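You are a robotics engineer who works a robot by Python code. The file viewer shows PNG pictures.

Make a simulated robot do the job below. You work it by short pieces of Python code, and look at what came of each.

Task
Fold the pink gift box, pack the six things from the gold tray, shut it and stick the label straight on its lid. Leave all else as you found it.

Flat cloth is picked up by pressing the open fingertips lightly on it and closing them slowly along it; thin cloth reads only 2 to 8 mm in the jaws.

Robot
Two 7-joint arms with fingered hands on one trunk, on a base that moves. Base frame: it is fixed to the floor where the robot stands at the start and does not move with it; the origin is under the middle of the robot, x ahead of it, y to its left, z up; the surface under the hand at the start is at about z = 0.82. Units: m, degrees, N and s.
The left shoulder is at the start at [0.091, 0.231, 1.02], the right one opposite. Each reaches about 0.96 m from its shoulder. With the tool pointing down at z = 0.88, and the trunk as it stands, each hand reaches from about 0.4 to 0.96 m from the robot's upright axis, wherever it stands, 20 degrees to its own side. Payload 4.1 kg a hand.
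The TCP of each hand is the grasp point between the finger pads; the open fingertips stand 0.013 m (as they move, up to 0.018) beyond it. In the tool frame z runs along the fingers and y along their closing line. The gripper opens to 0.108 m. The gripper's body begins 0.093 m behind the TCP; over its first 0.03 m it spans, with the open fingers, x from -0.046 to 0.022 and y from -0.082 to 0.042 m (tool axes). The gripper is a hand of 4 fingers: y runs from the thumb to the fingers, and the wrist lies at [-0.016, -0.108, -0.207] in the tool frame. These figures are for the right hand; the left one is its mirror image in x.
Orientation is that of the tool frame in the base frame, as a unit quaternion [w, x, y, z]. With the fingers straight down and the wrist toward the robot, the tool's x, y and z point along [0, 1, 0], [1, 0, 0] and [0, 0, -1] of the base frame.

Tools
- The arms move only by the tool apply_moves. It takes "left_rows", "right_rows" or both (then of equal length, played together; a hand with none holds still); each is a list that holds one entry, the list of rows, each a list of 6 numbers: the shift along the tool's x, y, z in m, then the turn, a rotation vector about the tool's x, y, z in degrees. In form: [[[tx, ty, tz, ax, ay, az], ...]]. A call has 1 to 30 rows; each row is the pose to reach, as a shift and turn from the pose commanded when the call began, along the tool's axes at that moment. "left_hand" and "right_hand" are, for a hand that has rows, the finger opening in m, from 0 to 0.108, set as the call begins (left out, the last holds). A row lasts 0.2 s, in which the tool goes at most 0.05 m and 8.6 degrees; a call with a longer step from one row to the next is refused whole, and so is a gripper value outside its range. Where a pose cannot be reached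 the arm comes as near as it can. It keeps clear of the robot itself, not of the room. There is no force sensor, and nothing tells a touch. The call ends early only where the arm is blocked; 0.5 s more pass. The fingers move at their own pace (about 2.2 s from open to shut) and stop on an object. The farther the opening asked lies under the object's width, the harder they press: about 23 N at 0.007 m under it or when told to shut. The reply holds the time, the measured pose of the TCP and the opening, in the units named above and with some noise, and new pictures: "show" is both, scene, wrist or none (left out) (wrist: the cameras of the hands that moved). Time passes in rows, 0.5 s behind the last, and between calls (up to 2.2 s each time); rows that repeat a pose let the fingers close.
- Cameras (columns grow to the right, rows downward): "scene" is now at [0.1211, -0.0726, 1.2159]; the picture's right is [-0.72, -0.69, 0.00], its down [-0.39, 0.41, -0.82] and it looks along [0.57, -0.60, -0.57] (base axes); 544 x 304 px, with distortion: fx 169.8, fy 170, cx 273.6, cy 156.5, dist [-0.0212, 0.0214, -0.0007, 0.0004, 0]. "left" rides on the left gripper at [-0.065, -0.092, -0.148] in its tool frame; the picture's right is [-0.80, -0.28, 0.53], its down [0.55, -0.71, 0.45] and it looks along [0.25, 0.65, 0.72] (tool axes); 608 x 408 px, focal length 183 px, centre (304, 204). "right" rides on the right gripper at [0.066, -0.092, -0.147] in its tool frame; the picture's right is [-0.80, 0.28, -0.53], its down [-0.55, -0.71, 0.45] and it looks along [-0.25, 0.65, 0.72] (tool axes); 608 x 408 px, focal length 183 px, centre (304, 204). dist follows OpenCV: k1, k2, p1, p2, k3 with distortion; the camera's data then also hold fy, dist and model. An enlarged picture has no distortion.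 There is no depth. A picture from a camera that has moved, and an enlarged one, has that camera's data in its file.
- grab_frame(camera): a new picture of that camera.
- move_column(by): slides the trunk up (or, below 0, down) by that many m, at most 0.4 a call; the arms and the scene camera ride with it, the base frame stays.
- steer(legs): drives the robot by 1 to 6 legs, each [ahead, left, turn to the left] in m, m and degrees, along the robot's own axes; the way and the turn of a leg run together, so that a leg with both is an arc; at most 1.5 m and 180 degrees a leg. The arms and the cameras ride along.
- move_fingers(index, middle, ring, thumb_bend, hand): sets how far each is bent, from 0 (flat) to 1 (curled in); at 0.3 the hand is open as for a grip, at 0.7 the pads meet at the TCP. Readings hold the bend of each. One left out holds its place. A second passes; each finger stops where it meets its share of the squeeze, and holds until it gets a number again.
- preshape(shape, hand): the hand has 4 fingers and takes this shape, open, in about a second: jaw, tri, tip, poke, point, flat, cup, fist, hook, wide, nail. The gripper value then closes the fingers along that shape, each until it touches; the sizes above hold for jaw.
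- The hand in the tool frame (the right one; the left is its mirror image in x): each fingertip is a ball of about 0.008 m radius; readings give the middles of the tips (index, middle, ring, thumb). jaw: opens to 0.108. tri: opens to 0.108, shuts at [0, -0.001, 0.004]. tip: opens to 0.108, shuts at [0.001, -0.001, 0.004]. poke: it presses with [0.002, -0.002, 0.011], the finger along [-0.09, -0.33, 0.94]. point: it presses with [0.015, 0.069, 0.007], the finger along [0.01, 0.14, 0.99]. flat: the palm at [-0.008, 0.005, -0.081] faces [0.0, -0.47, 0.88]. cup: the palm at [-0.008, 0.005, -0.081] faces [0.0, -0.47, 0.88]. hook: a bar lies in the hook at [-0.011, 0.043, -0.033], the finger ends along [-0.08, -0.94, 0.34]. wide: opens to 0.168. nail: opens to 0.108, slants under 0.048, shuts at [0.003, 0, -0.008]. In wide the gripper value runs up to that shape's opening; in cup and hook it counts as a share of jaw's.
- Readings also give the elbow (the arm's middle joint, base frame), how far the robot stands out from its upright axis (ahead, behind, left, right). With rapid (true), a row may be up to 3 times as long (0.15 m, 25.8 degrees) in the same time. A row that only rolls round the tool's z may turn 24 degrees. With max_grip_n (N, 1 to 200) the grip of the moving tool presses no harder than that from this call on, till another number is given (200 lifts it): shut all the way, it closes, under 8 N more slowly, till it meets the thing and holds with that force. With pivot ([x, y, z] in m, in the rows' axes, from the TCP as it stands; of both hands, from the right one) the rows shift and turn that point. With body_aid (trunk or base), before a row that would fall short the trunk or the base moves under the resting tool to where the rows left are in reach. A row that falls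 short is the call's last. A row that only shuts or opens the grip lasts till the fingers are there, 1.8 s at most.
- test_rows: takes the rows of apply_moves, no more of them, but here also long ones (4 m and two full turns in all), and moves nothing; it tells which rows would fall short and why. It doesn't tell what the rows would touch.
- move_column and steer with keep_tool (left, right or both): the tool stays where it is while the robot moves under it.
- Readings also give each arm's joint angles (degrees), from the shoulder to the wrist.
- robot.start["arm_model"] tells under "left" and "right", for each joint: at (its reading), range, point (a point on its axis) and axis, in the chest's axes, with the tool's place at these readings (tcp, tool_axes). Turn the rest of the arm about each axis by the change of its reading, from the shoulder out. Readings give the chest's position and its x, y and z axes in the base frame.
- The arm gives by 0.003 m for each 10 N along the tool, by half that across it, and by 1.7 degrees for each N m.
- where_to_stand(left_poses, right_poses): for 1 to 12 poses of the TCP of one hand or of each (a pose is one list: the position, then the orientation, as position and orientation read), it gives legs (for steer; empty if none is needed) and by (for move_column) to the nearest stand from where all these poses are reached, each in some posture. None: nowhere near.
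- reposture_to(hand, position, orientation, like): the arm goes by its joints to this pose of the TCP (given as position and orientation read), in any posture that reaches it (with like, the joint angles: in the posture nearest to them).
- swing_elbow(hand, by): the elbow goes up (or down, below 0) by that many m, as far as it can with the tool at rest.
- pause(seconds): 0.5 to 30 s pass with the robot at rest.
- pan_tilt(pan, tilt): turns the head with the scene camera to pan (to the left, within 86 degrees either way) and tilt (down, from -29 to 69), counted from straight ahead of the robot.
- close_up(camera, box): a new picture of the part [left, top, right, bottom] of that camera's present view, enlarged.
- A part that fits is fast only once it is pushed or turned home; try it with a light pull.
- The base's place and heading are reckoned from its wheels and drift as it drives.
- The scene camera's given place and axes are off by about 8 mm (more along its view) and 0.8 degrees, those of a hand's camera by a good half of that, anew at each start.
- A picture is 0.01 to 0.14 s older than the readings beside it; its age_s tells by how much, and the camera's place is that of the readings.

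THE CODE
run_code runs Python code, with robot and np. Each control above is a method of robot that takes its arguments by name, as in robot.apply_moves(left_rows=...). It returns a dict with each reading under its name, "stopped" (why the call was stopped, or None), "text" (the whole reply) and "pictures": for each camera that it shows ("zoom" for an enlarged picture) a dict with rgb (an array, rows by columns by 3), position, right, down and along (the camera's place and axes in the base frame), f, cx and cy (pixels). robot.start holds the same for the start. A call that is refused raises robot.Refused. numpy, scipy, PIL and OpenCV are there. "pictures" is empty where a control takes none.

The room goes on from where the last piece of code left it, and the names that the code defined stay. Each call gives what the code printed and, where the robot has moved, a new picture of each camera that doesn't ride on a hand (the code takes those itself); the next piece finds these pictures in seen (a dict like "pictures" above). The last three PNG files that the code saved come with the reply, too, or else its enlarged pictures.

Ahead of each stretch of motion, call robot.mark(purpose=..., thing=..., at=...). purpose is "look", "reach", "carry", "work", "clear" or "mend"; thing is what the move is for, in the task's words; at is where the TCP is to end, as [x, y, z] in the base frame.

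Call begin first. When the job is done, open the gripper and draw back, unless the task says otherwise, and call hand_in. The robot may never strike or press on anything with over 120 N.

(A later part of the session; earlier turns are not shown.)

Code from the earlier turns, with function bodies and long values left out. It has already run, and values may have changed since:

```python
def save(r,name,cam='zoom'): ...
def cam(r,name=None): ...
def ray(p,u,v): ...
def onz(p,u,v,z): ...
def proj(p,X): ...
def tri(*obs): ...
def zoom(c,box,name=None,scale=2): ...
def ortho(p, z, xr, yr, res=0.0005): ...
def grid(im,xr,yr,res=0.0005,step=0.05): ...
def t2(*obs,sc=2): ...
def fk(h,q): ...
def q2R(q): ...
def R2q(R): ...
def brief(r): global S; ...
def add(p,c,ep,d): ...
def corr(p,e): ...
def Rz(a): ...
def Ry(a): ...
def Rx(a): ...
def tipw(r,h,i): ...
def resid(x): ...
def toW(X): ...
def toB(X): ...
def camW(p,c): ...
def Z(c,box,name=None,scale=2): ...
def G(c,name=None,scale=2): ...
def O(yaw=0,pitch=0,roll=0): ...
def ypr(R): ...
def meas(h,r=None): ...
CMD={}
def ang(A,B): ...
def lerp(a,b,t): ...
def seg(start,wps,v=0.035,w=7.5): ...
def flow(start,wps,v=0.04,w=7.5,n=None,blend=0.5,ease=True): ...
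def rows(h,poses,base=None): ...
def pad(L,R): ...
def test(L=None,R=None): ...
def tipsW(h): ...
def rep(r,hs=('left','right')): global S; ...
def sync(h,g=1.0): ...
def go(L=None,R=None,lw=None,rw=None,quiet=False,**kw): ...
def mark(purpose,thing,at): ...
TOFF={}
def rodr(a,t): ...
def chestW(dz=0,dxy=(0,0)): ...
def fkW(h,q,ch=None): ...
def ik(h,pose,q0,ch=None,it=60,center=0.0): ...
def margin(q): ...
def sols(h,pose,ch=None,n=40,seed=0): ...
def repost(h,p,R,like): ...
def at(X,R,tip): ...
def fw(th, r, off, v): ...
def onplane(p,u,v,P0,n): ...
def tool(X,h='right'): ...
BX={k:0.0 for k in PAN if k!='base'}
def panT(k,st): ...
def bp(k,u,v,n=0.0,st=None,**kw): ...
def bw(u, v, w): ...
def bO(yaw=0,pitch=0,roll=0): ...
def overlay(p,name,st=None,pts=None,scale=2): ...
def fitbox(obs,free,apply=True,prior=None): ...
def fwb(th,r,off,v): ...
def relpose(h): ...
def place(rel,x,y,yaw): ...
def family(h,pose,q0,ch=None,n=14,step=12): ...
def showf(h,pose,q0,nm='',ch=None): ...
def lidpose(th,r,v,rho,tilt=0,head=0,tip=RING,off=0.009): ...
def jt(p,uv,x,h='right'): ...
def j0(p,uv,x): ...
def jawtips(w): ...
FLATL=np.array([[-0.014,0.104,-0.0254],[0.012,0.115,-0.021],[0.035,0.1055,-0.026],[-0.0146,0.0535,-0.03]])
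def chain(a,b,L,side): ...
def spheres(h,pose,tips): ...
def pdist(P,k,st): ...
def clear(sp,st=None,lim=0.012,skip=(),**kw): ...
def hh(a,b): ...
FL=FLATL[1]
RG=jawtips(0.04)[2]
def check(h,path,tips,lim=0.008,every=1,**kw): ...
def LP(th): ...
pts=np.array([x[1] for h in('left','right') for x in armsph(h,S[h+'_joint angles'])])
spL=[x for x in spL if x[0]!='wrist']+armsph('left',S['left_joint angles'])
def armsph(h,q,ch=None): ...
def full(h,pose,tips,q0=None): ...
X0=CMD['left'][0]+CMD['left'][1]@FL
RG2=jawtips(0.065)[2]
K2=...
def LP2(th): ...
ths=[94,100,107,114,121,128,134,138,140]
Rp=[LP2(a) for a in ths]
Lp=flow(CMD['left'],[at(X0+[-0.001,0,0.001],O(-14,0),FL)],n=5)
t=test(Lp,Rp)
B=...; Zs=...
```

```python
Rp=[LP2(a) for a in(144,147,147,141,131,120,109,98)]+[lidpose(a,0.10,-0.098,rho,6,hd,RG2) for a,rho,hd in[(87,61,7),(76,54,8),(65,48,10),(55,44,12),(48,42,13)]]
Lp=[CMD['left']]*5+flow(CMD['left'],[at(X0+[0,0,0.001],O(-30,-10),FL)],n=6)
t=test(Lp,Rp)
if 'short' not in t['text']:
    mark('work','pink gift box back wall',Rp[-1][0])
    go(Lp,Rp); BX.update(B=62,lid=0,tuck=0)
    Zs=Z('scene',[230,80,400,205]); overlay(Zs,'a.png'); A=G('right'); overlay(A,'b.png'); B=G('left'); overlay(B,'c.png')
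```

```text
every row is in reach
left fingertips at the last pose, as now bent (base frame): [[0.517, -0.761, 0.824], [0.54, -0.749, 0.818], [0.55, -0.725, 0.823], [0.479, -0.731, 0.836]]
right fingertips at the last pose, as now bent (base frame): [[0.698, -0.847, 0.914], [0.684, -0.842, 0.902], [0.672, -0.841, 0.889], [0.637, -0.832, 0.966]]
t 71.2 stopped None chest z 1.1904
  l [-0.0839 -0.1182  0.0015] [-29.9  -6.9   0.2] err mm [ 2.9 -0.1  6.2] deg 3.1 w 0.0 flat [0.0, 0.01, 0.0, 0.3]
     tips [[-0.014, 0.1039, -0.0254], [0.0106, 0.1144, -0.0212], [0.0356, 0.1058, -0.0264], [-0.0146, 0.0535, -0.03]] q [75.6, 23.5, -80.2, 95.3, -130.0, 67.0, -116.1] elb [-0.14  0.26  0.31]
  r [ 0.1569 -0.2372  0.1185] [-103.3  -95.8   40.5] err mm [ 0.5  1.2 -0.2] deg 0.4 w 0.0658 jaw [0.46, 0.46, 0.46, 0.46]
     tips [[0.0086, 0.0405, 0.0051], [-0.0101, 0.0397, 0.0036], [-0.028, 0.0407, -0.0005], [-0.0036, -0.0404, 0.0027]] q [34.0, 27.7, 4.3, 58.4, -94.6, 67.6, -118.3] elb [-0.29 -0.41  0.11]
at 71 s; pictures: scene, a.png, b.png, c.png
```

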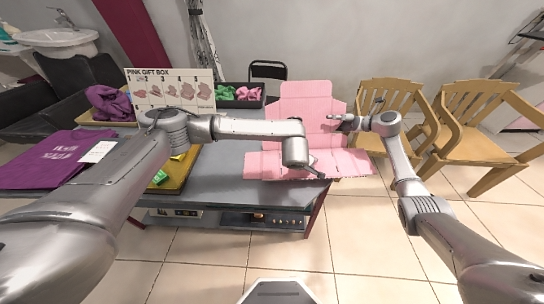

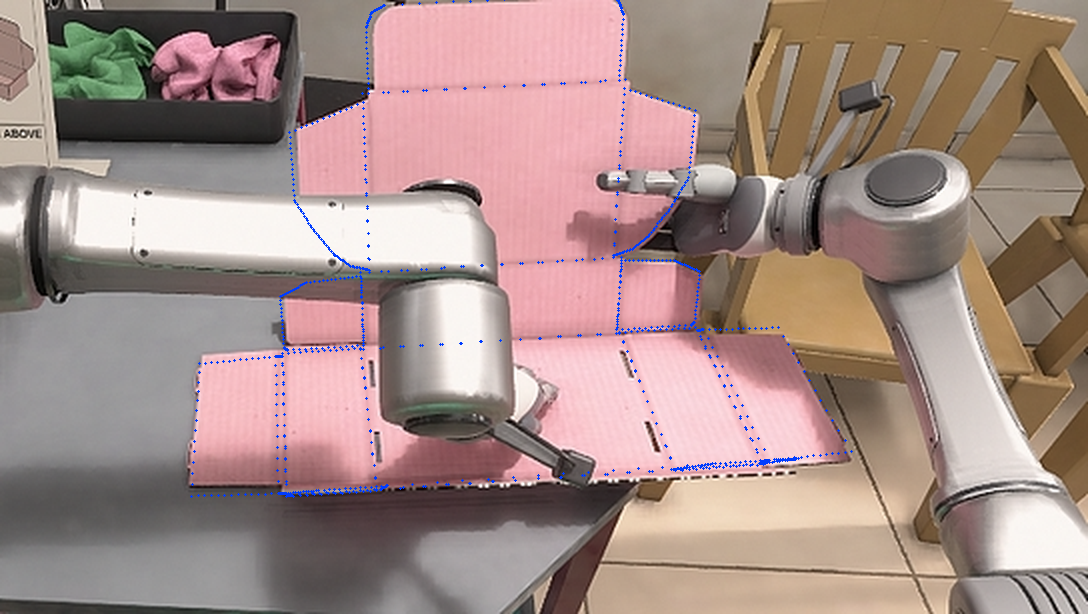

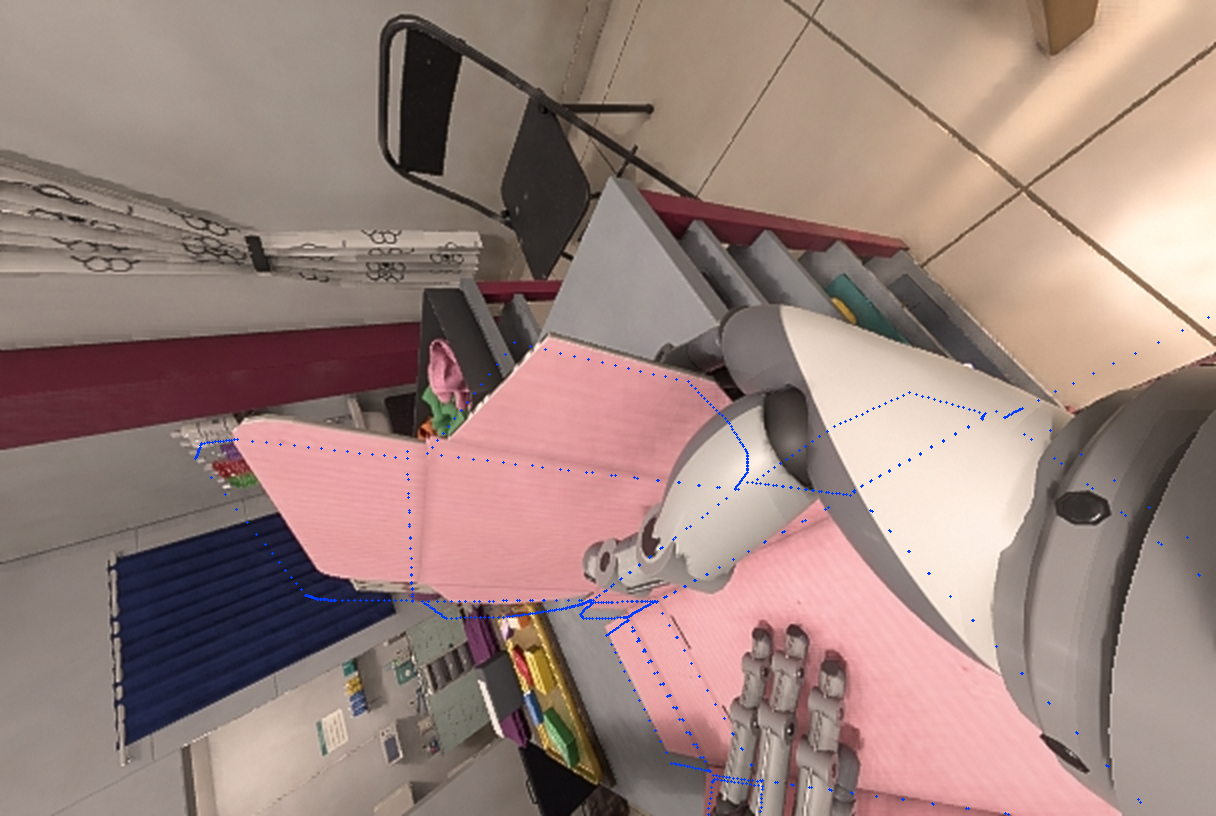

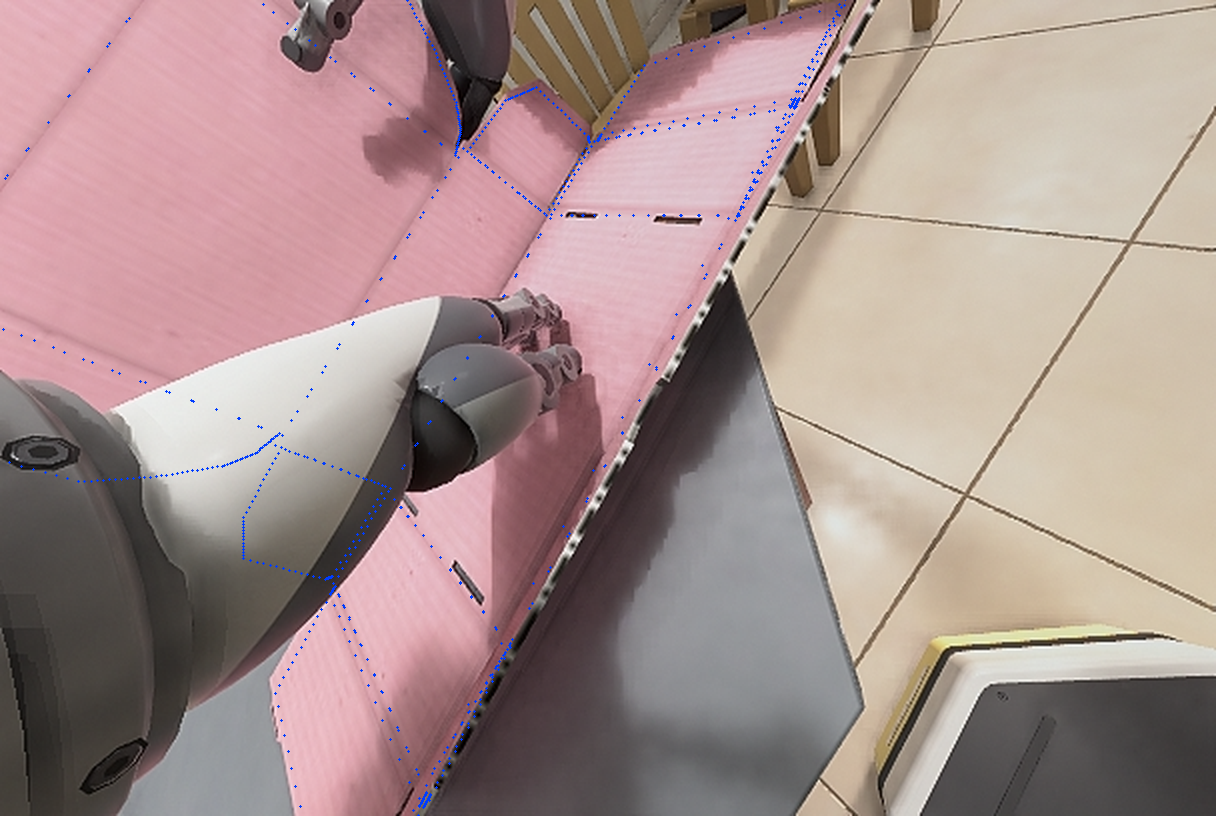

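```python
st=fitbox([(Zs,'iL',-.0736,.2755,188,484),(Zs,'iL',.0736,.2755,202,355),(Zs,'iR',.0736,-.2755,782,335),(Zs,'iR',-.0736,-.2755,850,459),(Zs,'lid',.308,.113,370,90),(Zs,'lid',.308,-.113,628,82),(Zs,'B',.153,-.121,622,259),(Zs,'eBL',.135,.196,280,297),(Zs,'eBR',.135,-.196,700,271),(Zs,'dR',.2796,-.177,698,114),(A,'dR',.2796,-.177,549,337),(A,'lid',.308,-.113,427,441),(B,'eBR',.135,-.196,539,83),(Zs,'eFR',-.135,-.196,826,467)],['x','y','yaw','B','lid','F'])
def earR(phi,r,l,off=0.009): return bp('eBR',0.0795+r,-0.121-l,-off,eBR=phi)
def hsk(rho,tilt,head): return Rz(BX['yaw'])@Ry(-rho)@Rz(-head)@O(-90,-90+tilt)
spL=full('left',meas('left'),S['left_fingertips'])[0]
for rho,tilt,head in[(50,15,0),(55,20,-10),(60,10,-15)]:
    print(rho,tilt,head)
    for phi in(0,45,90,130,150):
        P=at(earR(phi,0.035,0.056),hsk(rho,tilt,head),RG2); sp,q,e=full('right',P,jawtips(0.065))
        print('  ',phi,np.round(q),round(e,4),clear(sp,eBR=phi,lim=0.006),'|',hh(sp,spL))
```

```text
{'x': np.float64(0.0009), 'y': np.float64(-0.1499), 'yaw': np.float64(2.6), 'B': np.float64(53.6), 'lid': np.float64(10.3), 'F': np.float64(55.7)} res mm [ 5.9  4.2  2.5  3.4  2.9  1.9  1.1  5.8  3.3  1.4  5.5  3.7  3.6 17.1]
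50 15 0
   0 [  25.   34.    6.   66.  -97.   67. -129.] 0.0 eBR~r8(out)-1 | t3/i8 141
   45 [  20.   36.    6.   77.  -97.   68. -122.] 0.0 eBR~m8(out)-2 | t3/i7 137
   90 [  18.   36.    5.   86. -100.   67. -115.] 0.0 eBR~m8(out)-5 | r8/i8 106
   130 [  19.   34.    2.   88. -104.   65. -111.] 0.0 eBR~m8(out)-5 | r8/i8 80
   150 [  20.   32.    1.   86. -105.   63. -111.] 0.0 eBR~m8(out)-5 | r8/m8 73
55 20 -10
   0 [  23.   36.    3.   72. -103.   64. -132.] 0.0 eBR~r8(out)-1 | t3/i8 126
   45 [  19.   38.    4.   83. -103.   65. -125.] 0.0 eBR~i8(out)-6 | t3/i7 122
   90 [  18.   38.    2.   91. -106.   64. -117.] 0.0 eBR~m8(out)-8 | t3/i4 97
   130 [  19.   36.   -1.   93. -110.   63. -113.] 0.0001 eBR~m8(out)-7 | t3/i3 72
   150 [  21.   35.   -2.   91. -112.   62. -112.] 0.0001 eBR~m8(out)-5 | t3/i4 66
60 10 -15
   0 [  27.   35.    5.   63.  -95.   71. -149.] 0.0 eBR~i8(out)-4 | t3/i8 131
   45 [  23.   37.    5.   74.  -95.   72. -142.] 0.0 eBR~m8(out)-8 | t3/i7 128
   90 [  20.   36.    4.   83.  -98.   70. -134.] 0.0 eBR~m8(out)-8 | t3/i4 103
   130 [  21.   34.    1.   85. -101.   68. -131.] 0.0 eBR~m8(out)-7 | t3/i3 74
   150 [  22.   33.    0.   83. -102.   67. -131.] 0.0 eBR~m8(out)-4 | t3/i4 65
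at 71 s; pictures: none, as the robot has not moved
```

```python
Z2=Z('scene',[300,115,380,185],'a.png'); B2=Z('left',[200,0,440,160],'b.png'); Z3=Z('scene',[235,120,300,185],'c.png')
```

```text
at 71 s; pictures: a.png, b.png, c.png
```

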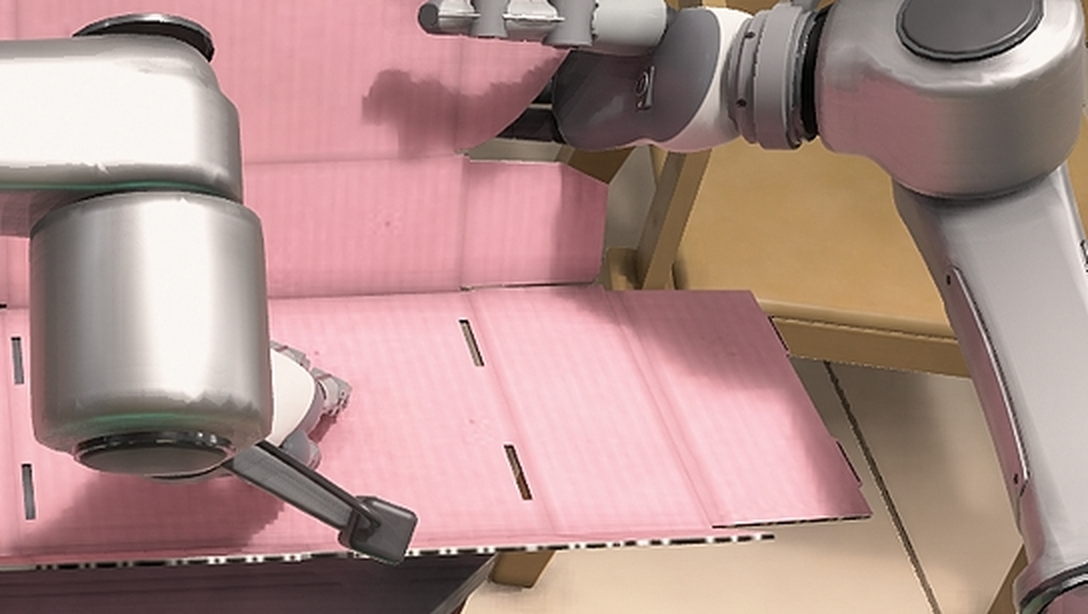

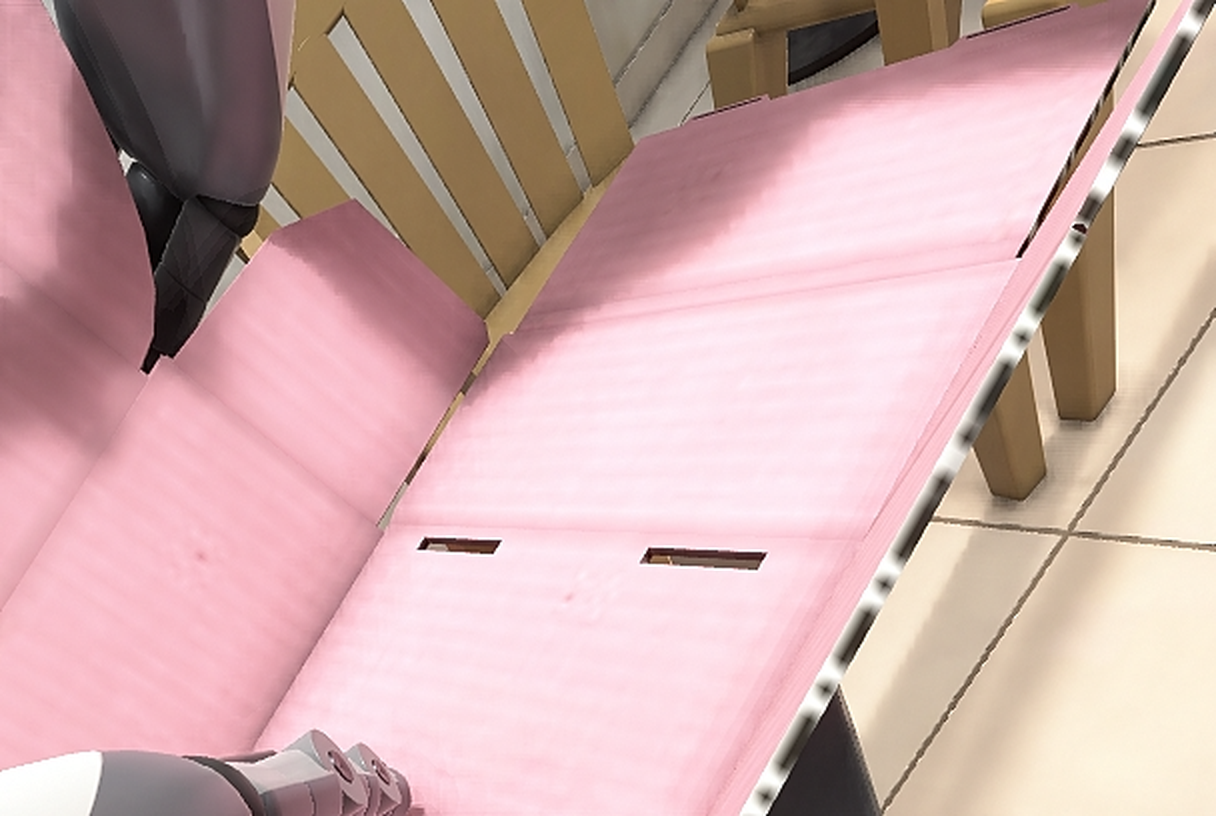

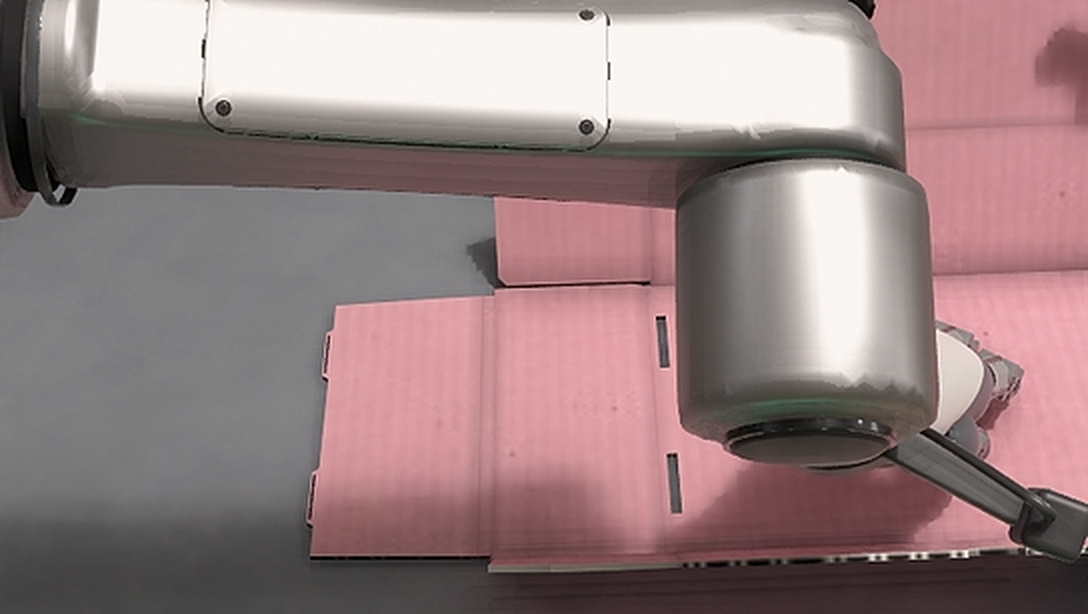

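```python
st=fitbox([(Z3,'iL',-.0736,.2755,311,555),(Z3,'iL',.0736,.2755,336,306),(Z3,'base',.0589,.1175,661,317),(Z3,'base',-.0582,.1175,676,513),(Z3,'eFL',-.135,.196,489,571),
(Z2,'iR',.0736,-.2755,751,290),(Z2,'iR',-.0736,-.2755,871,516),(Z2,'base',.0589,-.1175,463,320),(Z2,'base',-.0582,-.1175,527,499),(Z2,'B',.153,-.121,470,154),(Z2,'eBR',.135,-.196,609,184),(Z2,'eFR',-.135,-.196,774,536),
(B2,'eBR',.135,-.196,354,199),(B2,'B',.153,-.121,162,356),(B2,'base',.0589,-.1175,423,543),(B2,'base',-.0582,-.1175,764,561),
(Zs,'lid',.308,.113,370,90),(Zs,'lid',.308,-.113,628,82),(A,'lid',.308,-.113,427,441),(A,'dR',.2796,-.177,549,337)],['x','y','yaw','B','lid','F','dR'])
sp=spheres('right',meas('right'),S['right_fingertips']); print(clear(sp))
```

```text
{'x': np.float64(0.0028), 'y': np.float64(-0.1485), 'yaw': np.float64(2.0), 'B': np.float64(61.4), 'lid': np.float64(-1.2), 'F': np.float64(52.3), 'dR': np.float64(2.0)} res mm [1.1 0.2 0.5 0.3 1.  0.9 1.9 0.1 0.7 1.  1.3 0.8 2.5 3.  3.4 2.9 1.  2.2 4.9 5.8]
eBR~palm(out)3
at 71 s; pictures: none, as the robot has not moved
```

```python
BX.update(lid=0,dR=0)
RE=hsk(52,16,-3)
Rp=flow(CMD['right'],[lidpose(48,0.095,-0.175,45,10,8,RG2),at(earR(0,0.032,0.06,0.02),RE,RG2)],v=0.025)
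phis=[0,15,35,55,75,95,115,132,146,155]
Rp+=[at(earR(a,0.028,0.055,0.009+0.004*min(1,a/60)),RE,RG2) for a in phis]
check('right',Rp[:-len(phis)],jawtips(0.065),lim=0.004)
for a,P in zip(phis,Rp[-len(phis):]): print(a,clear(spheres('right',P,jawtips(0.065)),eBR=a,lim=0.006))
t=test(None,Rp)
if 'short' not in t['text']:
    mark('work','pink gift box right back ear',Rp[-1][0])
    go(None,Rp); BX.update(eBR=150)
    Zs=Z('scene',[280,110,390,190]); overlay(Zs,'a.png'); B=G('left'); overlay(B,'c.png')
```

```text
0 eBR~r8(out)-1
15 eBR~r8(out)-0
35 eBR~r8(out)1
55 eBR~m8(out)1
75 eBR~i8(out)-1
95 eBR~i8(out)-3
115 eBR~i8(out)-5
132 eBR~i8(out)-6
146 eBR~i8(out)-6
155 eBR~i8(out)-6
every row is in reach
right fingertips at the last pose, as now bent (base frame): [[0.603, -0.809, 0.891], [0.591, -0.81, 0.876], [0.58, -0.813, 0.862], [0.537, -0.781, 0.928]]
t 75.0 stopped None chest z 1.1912
  l [-0.0843 -0.1181  0.0011] [-30.   -6.9   0.1] err mm [2.5 0.  5.8] deg 3.1 w 0.0 flat [0.0, 0.0, 0.0, 0.3]
     tips [[-0.014, 0.1039, -0.0254], [0.0119, 0.1149, -0.0212], [0.0356, 0.1058, -0.0264], [-0.0146, 0.0535, -0.03]] q [75.5, 23.5, -80.3, 95.2, -129.9, 66.9, -116.3] elb [-0.15  0.26  0.3 ]
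  r [ 0.0541 -0.2117  0.0886] [-83.  -69.9  51.9] err mm [ 0.3 -0.8 -0. ] deg 0.2 w 0.0657 jaw [0.46, 0.46, 0.46, 0.45]
     tips [[0.0086, 0.0405, 0.0051], [-0.0101, 0.0397, 0.0036], [-0.0281, 0.0413, 0.0016], [-0.0036, -0.0404, 0.0027]] q [18.5, 31.5, 0.4, 88.9, -108.1, 62.3, -112.7] elb [-0.38 -0.44  0.08]
at 75 s; pictures: scene, a.png, c.png
```

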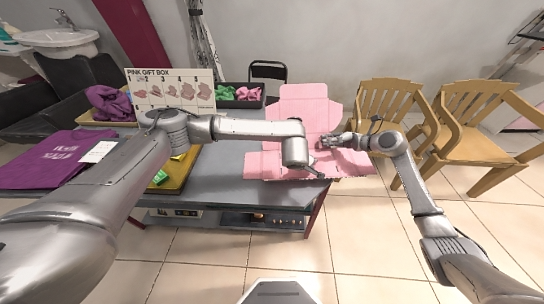

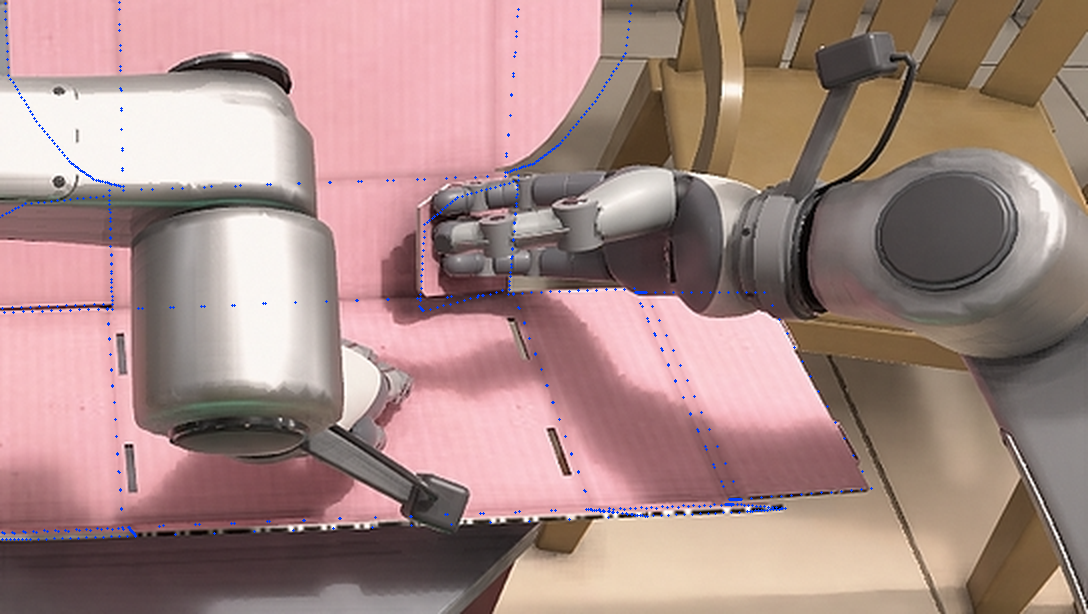

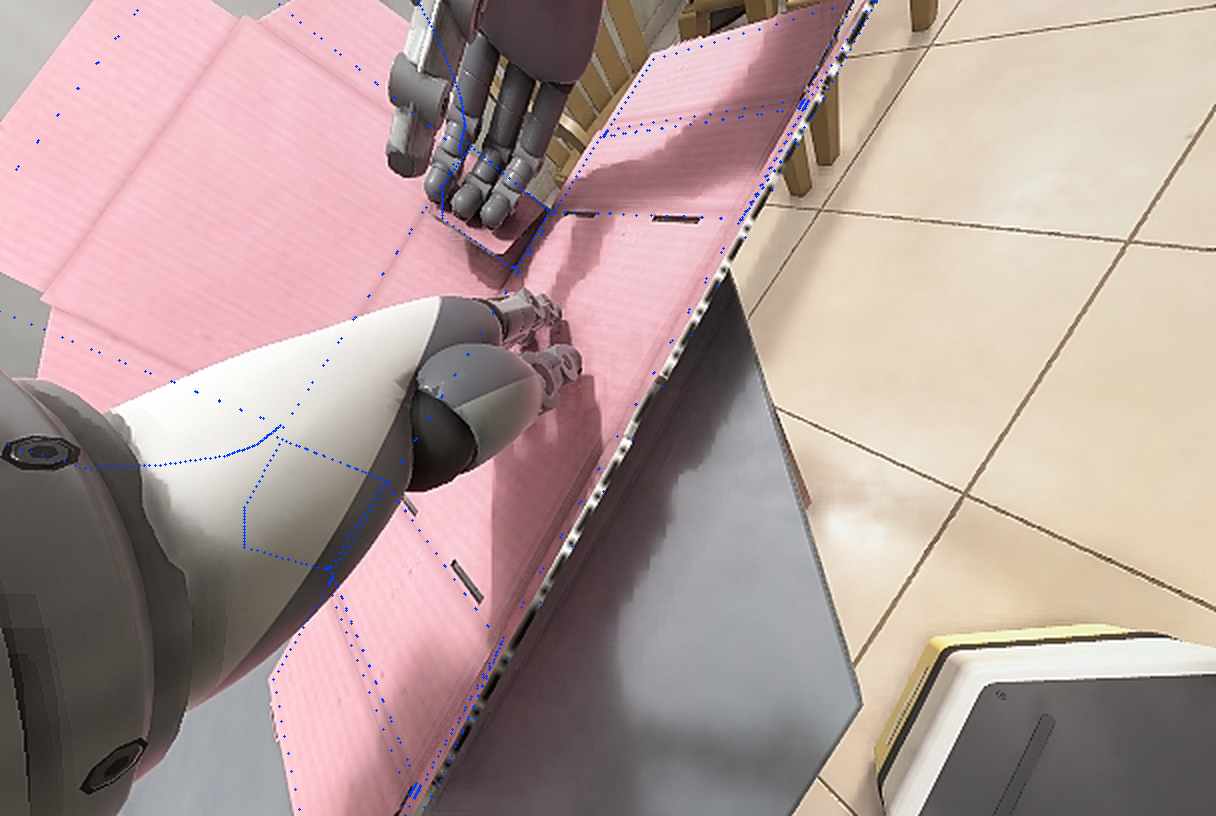

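```python
BX.update(eBR=72,B=59)
J55=jawtips(0.055)
RF=bO(12,-4)
Rp=flow(CMD['right'],[at(earR(115,0.032,0.062,0.013),RE,RG2),at(bw(0.02,-0.21,0.095),hsk(45,30,5),RG2),at(bw(-0.10,-0.15,0.125),bO(-25,-20),J55[2]),at(bw(-0.158,-0.035,0.10),bO(8,-6),J55[2]),at(bw(-0.15,-0.03,0.046),RF,J55[2])],v=0.035)
HR=O(-49,-19)
Lp=[CMD['left']]*4+flow(CMD['left'],[at(bw(0.02,-0.018,0.028),O(-31,-11),FL),at(bw(0.056,0.004,0.028),HR,FL),at(bw(0.058,0.004,-0.008),HR,FL)],v=0.016)
print(len(Rp),len(Lp)); check('right',Rp[2:],J55); check('left',Lp[5:],FLATL,skip=('base',),lim=0.004)
Lp,Rp=pad(Lp,Rp); print([hh(full('right',a,J55,[60,45,-70,110,-130,70,-90])[0],full('left',b,FLATL)[0]) for a,b in list(zip(Rp,Lp))[::3]])
t=test(Lp,Rp)
if 'short' not in t['text']:
    mark('reach','pink gift box front wall',Rp[-1][0])
    go(Lp,Rp,rw=0.055)
    Zs=Z('scene',[250,110,390,195]); overlay(Zs,'a.png'); A=G('right'); overlay(A,'b.png'); B=G('left'); overlay(B,'c.png')
```

```text
21 14
   r 0 eBR~m8(out)0
   r 18 F~r6(out)7
   l 6 table~m8 2
   l 7 B~r8(in)1 table~m8 -10
   l 8 B~r8(in)0 table~m8 -16
['r8/i8 77', 't3/palm 155', 't3/palm 139', 't3/palm 154', 'cam/cam 148', 'cam/cam 114', 'palm/cam 58']
every row is in reach
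left fingertips at the last pose, as now bent (base frame): [[0.558, -0.737, 0.821], [0.584, -0.731, 0.813], [0.601, -0.713, 0.821], [0.533, -0.698, 0.841]]
right fingertips at the last pose, as now bent (base frame): [[0.376, -0.703, 0.86], [0.378, -0.722, 0.862], [0.38, -0.74, 0.864], [0.298, -0.723, 0.868]]
t 80.4 stopped None chest z 1.1928
  l [-0.0228 -0.065   0.0161] [-49.3 -15.8   0.3] err mm [ 1.5 -1.9  6.5] deg 3.2 w 0.0 flat [0.0, 0.0, 0.0, 0.3]
     tips [[-0.014, 0.1039, -0.0254], [0.0115, 0.1171, -0.0238], [0.0356, 0.1058, -0.0264], [-0.0146, 0.0535, -0.03]] q [75.0, 28.3, -77.7, 79.5, -106.2, 60.2, -161.3] elb [-0.15  0.29  0.31]
  r [-0.1872 -0.1648  0.048 ] [14.1 -4.   0.1] err mm [-0.5  0.2 -0.4] deg 0.1 w 0.0544 jaw [0.5, 0.5, 0.49, 0.5]
     tips [[0.0095, 0.0349, 0.0036], [-0.0092, 0.0352, 0.0042], [-0.027, 0.0361, 0.0007], [-0.0026, -0.0354, 0.0037]] q [39.7, 57.1, -46.9, 138.7, -138.8, 88.0, -117.0] elb [-0.31 -0.54  0.23]
at 80 s; pictures: scene, a.png, b.png, c.png
```

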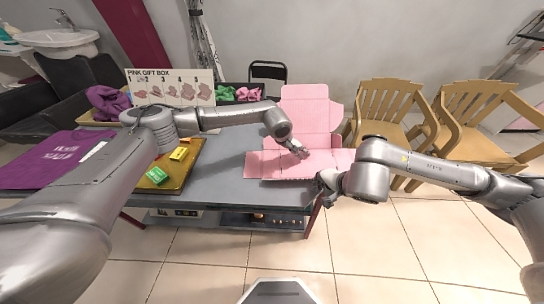

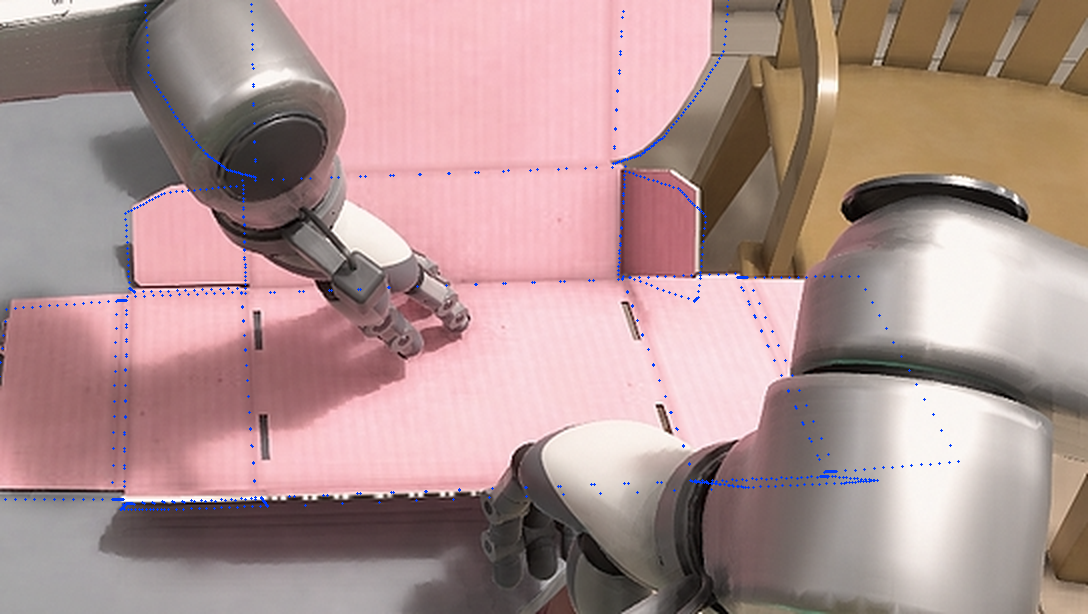

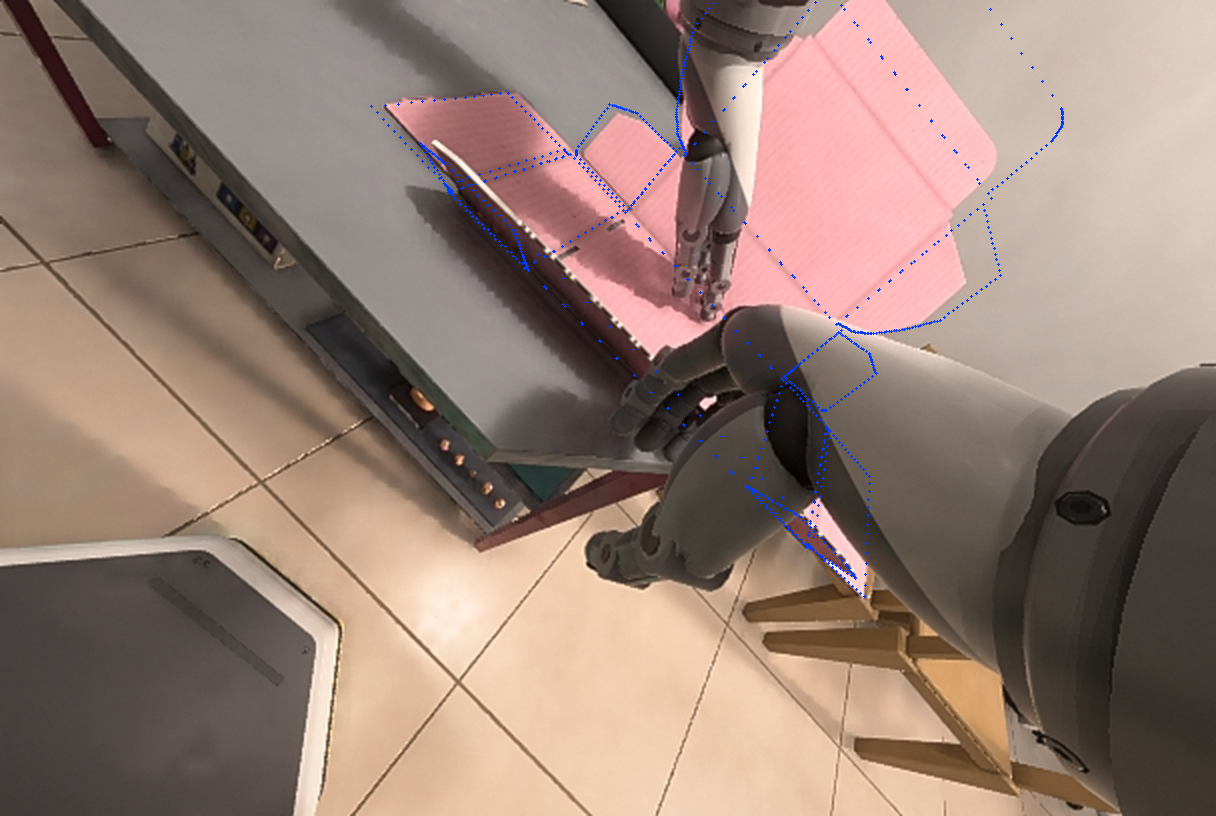

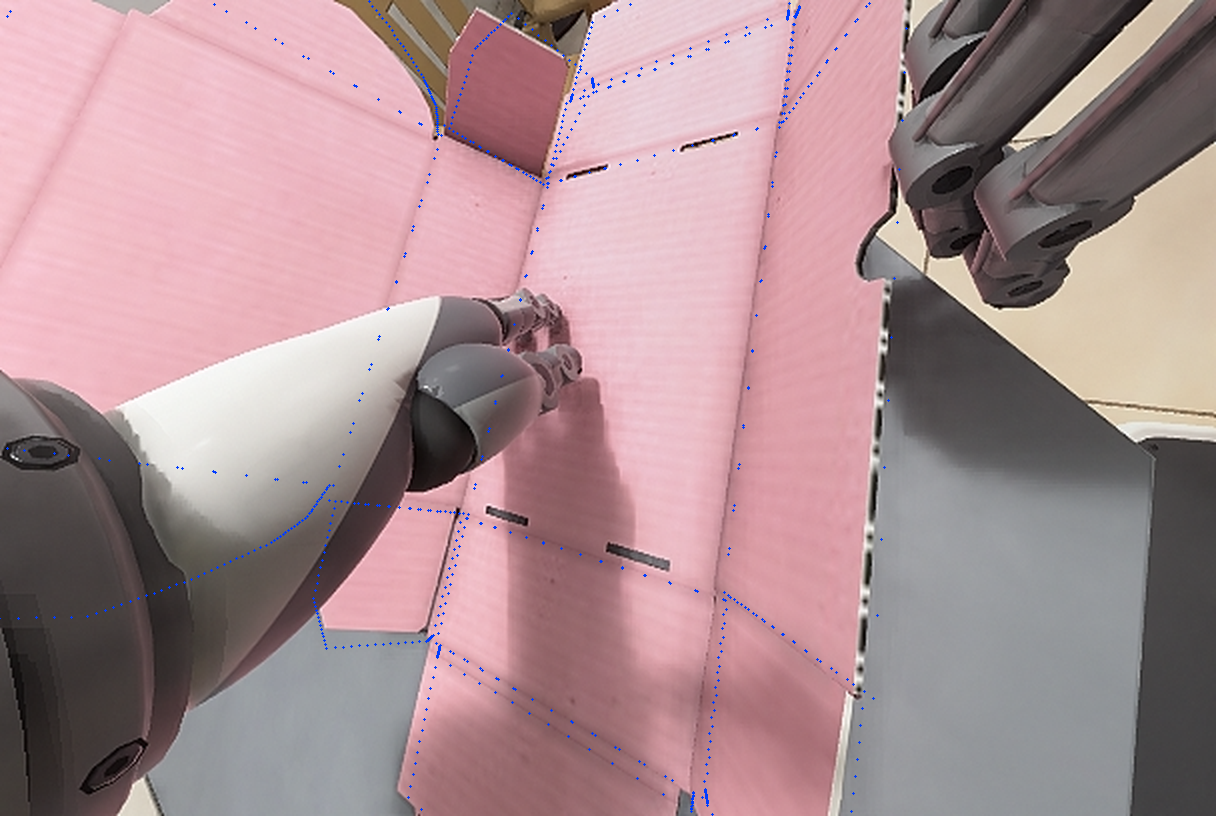

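```python
st=fitbox([(Zs,'base',.0589,.1175,257,312),(Zs,'base',-.0582,.1175,266,459),(Zs,'base',.0589,-.1175,625,302),(Zs,'B',.153,-.121,623,165),(Zs,'eBR',.135,-.196,699,192),(Zs,'eBL',.135,.196,128,212),
(B,'base',.0589,-.1175,567,177),(B,'base',-.0582,-.1175,737,134),(B,'base',-.0582,.1175,669,566),(B,'eBR',.135,-.196,477,10),(B,'B',.153,-.121,443,132),(B,'lid',.308,-.113,131,10),(B,'F',-.1525,.121,853,694),
(A,'lid',.308,-.113,950,226),(A,'lid',.308,.113,803,37),(A,'eBL',.135,.196,619,113),(A,'iL',-.0736,.2755,386,105),(A,'eFL',-.135,.196,435,143)],['x','y','yaw','B','lid','F','eBR'])
```

```text
{'x': np.float64(0.0052), 'y': np.float64(-0.1512), 'yaw': np.float64(1.0), 'B': np.float64(47.8), 'lid': np.float64(-1.1), 'F': np.float64(53.6), 'eBR': np.float64(75.6)} res mm [1.1 0.7 0.8 1.4 1.  5.9 2.7 2.9 1.3 2.5 1.8 5.4 2.  8.3 4.2 2.3 3.5 2.3]
at 80 s; pictures: none, as the robot has not moved
```

```python
Bold=dict(B2); Bold.update(f=183.1,cx=304.0,cy=204.0)
sv=dict(BX); BX.update(x=0.0028,y=-0.1485,yaw=2.0)
fitbox([(Bold,'lid',.308,-.113,243,17),(Bold,'lid',.308,.113,42,300),(Bold,'eBR',.135,-.196,428,209),(Bold,'eBR',.086,-.196,500,254)],['B','lid','eBR'],apply=False)
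BX.update(sv)
Zs=Z('scene',[260,75,380,185]); overlay(Zs,'a.png')
```

```text
{'B': np.float64(45.5), 'lid': np.float64(6.4), 'eBR': np.float64(145.8)} res mm [4.2 0.9 2.5 0.7]
at 80 s; pictures: a.png
```

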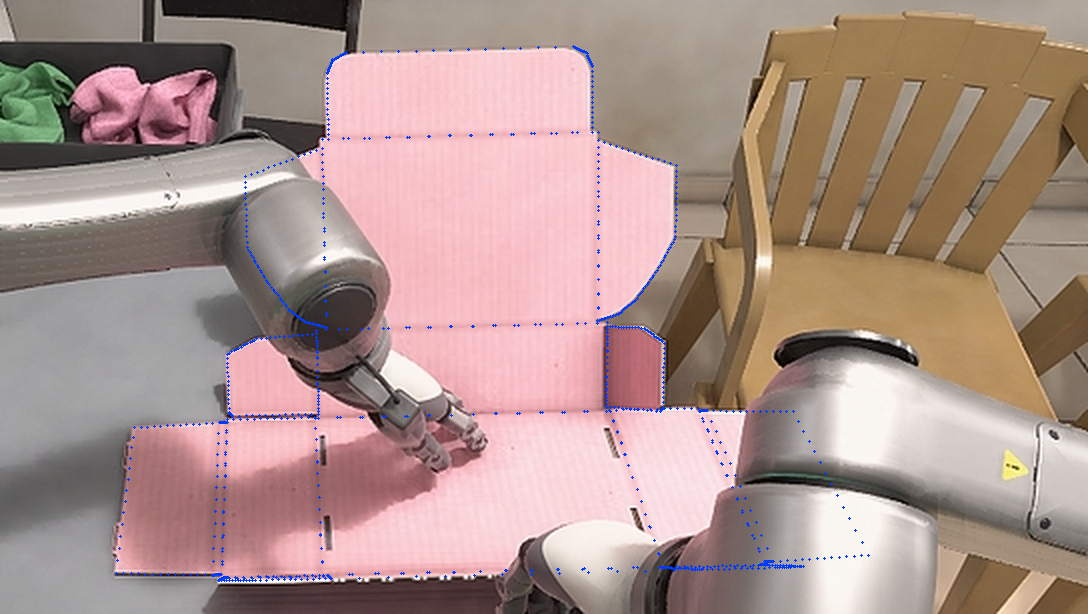

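```python
RF=bO(9,-4); RG5=J55[2]
Rp=[at(bw(u,-0.03,w),RF,RG5) for u,w in[(-0.135,0.048),(-0.118,0.052),(-0.102,0.057)]]
ths=[90,102,114,126,136,141]
Rp+=[at(fwb(a,0.062,0.011,-0.03),RF,RG5) for a in ths]
spL=full('left',meas('left'),S['left_fingertips'])[0]
for a in(90,114,141,160,176):
    sp=full('right',at(fwb(a,0.062,0.011,-0.03),RF,RG5),J55)[0]; print(a,clear(sp,F=a,lim=0.004),'| L',clear(spL,F=a,skip=('base','B')),'|',hh(sp,spL))
t=test(None,Rp)
if 'short' not in t['text']:
    mark('work','pink gift box front wall',Rp[-1][0])
    go(None,Rp); BX['F']=140
    Zs=Z('scene',[250,110,390,195]); overlay(Zs,'a.png'); A=G('right'); overlay(A,'b.png'); B=G('left'); overlay(B,'c.png')
```

```text
90 F~r7(out)-6 | L table~m8 -1 | palm/cam 45
114 F~r7(out)-1 | L table~m8 -1 | i4/palm 42
141 F~m8(out)-0 | L F~t0(out)-1 table~m8 -1 | i3/palm 23
160 F~m8(out)-2 | L F~t2(out)1 table~m8 -1 | i4/i2 14
176 base~i8(in)3 F~m8(out)-3 | L table~m8 -1 | i4/i3 9
every row is in reach
right fingertips at the last pose, as now bent (base frame): [[0.486, -0.72, 0.865], [0.486, -0.739, 0.865], [0.488, -0.756, 0.868], [0.415, -0.732, 0.871]]
t 82.7 stopped None chest z 1.1912
  l [-0.0208 -0.0655  0.0162] [-49.1 -15.5   0.2] err mm [ 3.5 -2.4  6.6] deg 3.5 w 0.0 flat [0.0, 0.0, 0.0, 0.3]
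     tips [[-0.014, 0.1039, -0.0254], [0.0121, 0.1147, -0.0218], [0.0356, 0.1058, -0.0264], [-0.0146, 0.0535, -0.03]] q [75.2, 28.3, -77.6, 79.6, -106.2, 60.2, -161.2] elb [-0.15  0.29  0.31]
  r [-0.0722 -0.1611  0.0543] [10.3 -3.6 -0.1] err mm [-0.4 -0.8  2.3] deg 0.6 w 0.0543 jaw [0.5, 0.51, 0.5, 0.5]
     tips [[0.0095, 0.0349, 0.0036], [-0.0091, 0.033, 0.0044], [-0.0274, 0.0353, 0.0007], [-0.0026, -0.0354, 0.0037]] q [46.3, 52.9, -45.9, 119.6, -135.5, 83.0, -124.9] elb [-0.27 -0.51  0.24]
at 83 s; pictures: scene, a.png, b.png, c.png
```

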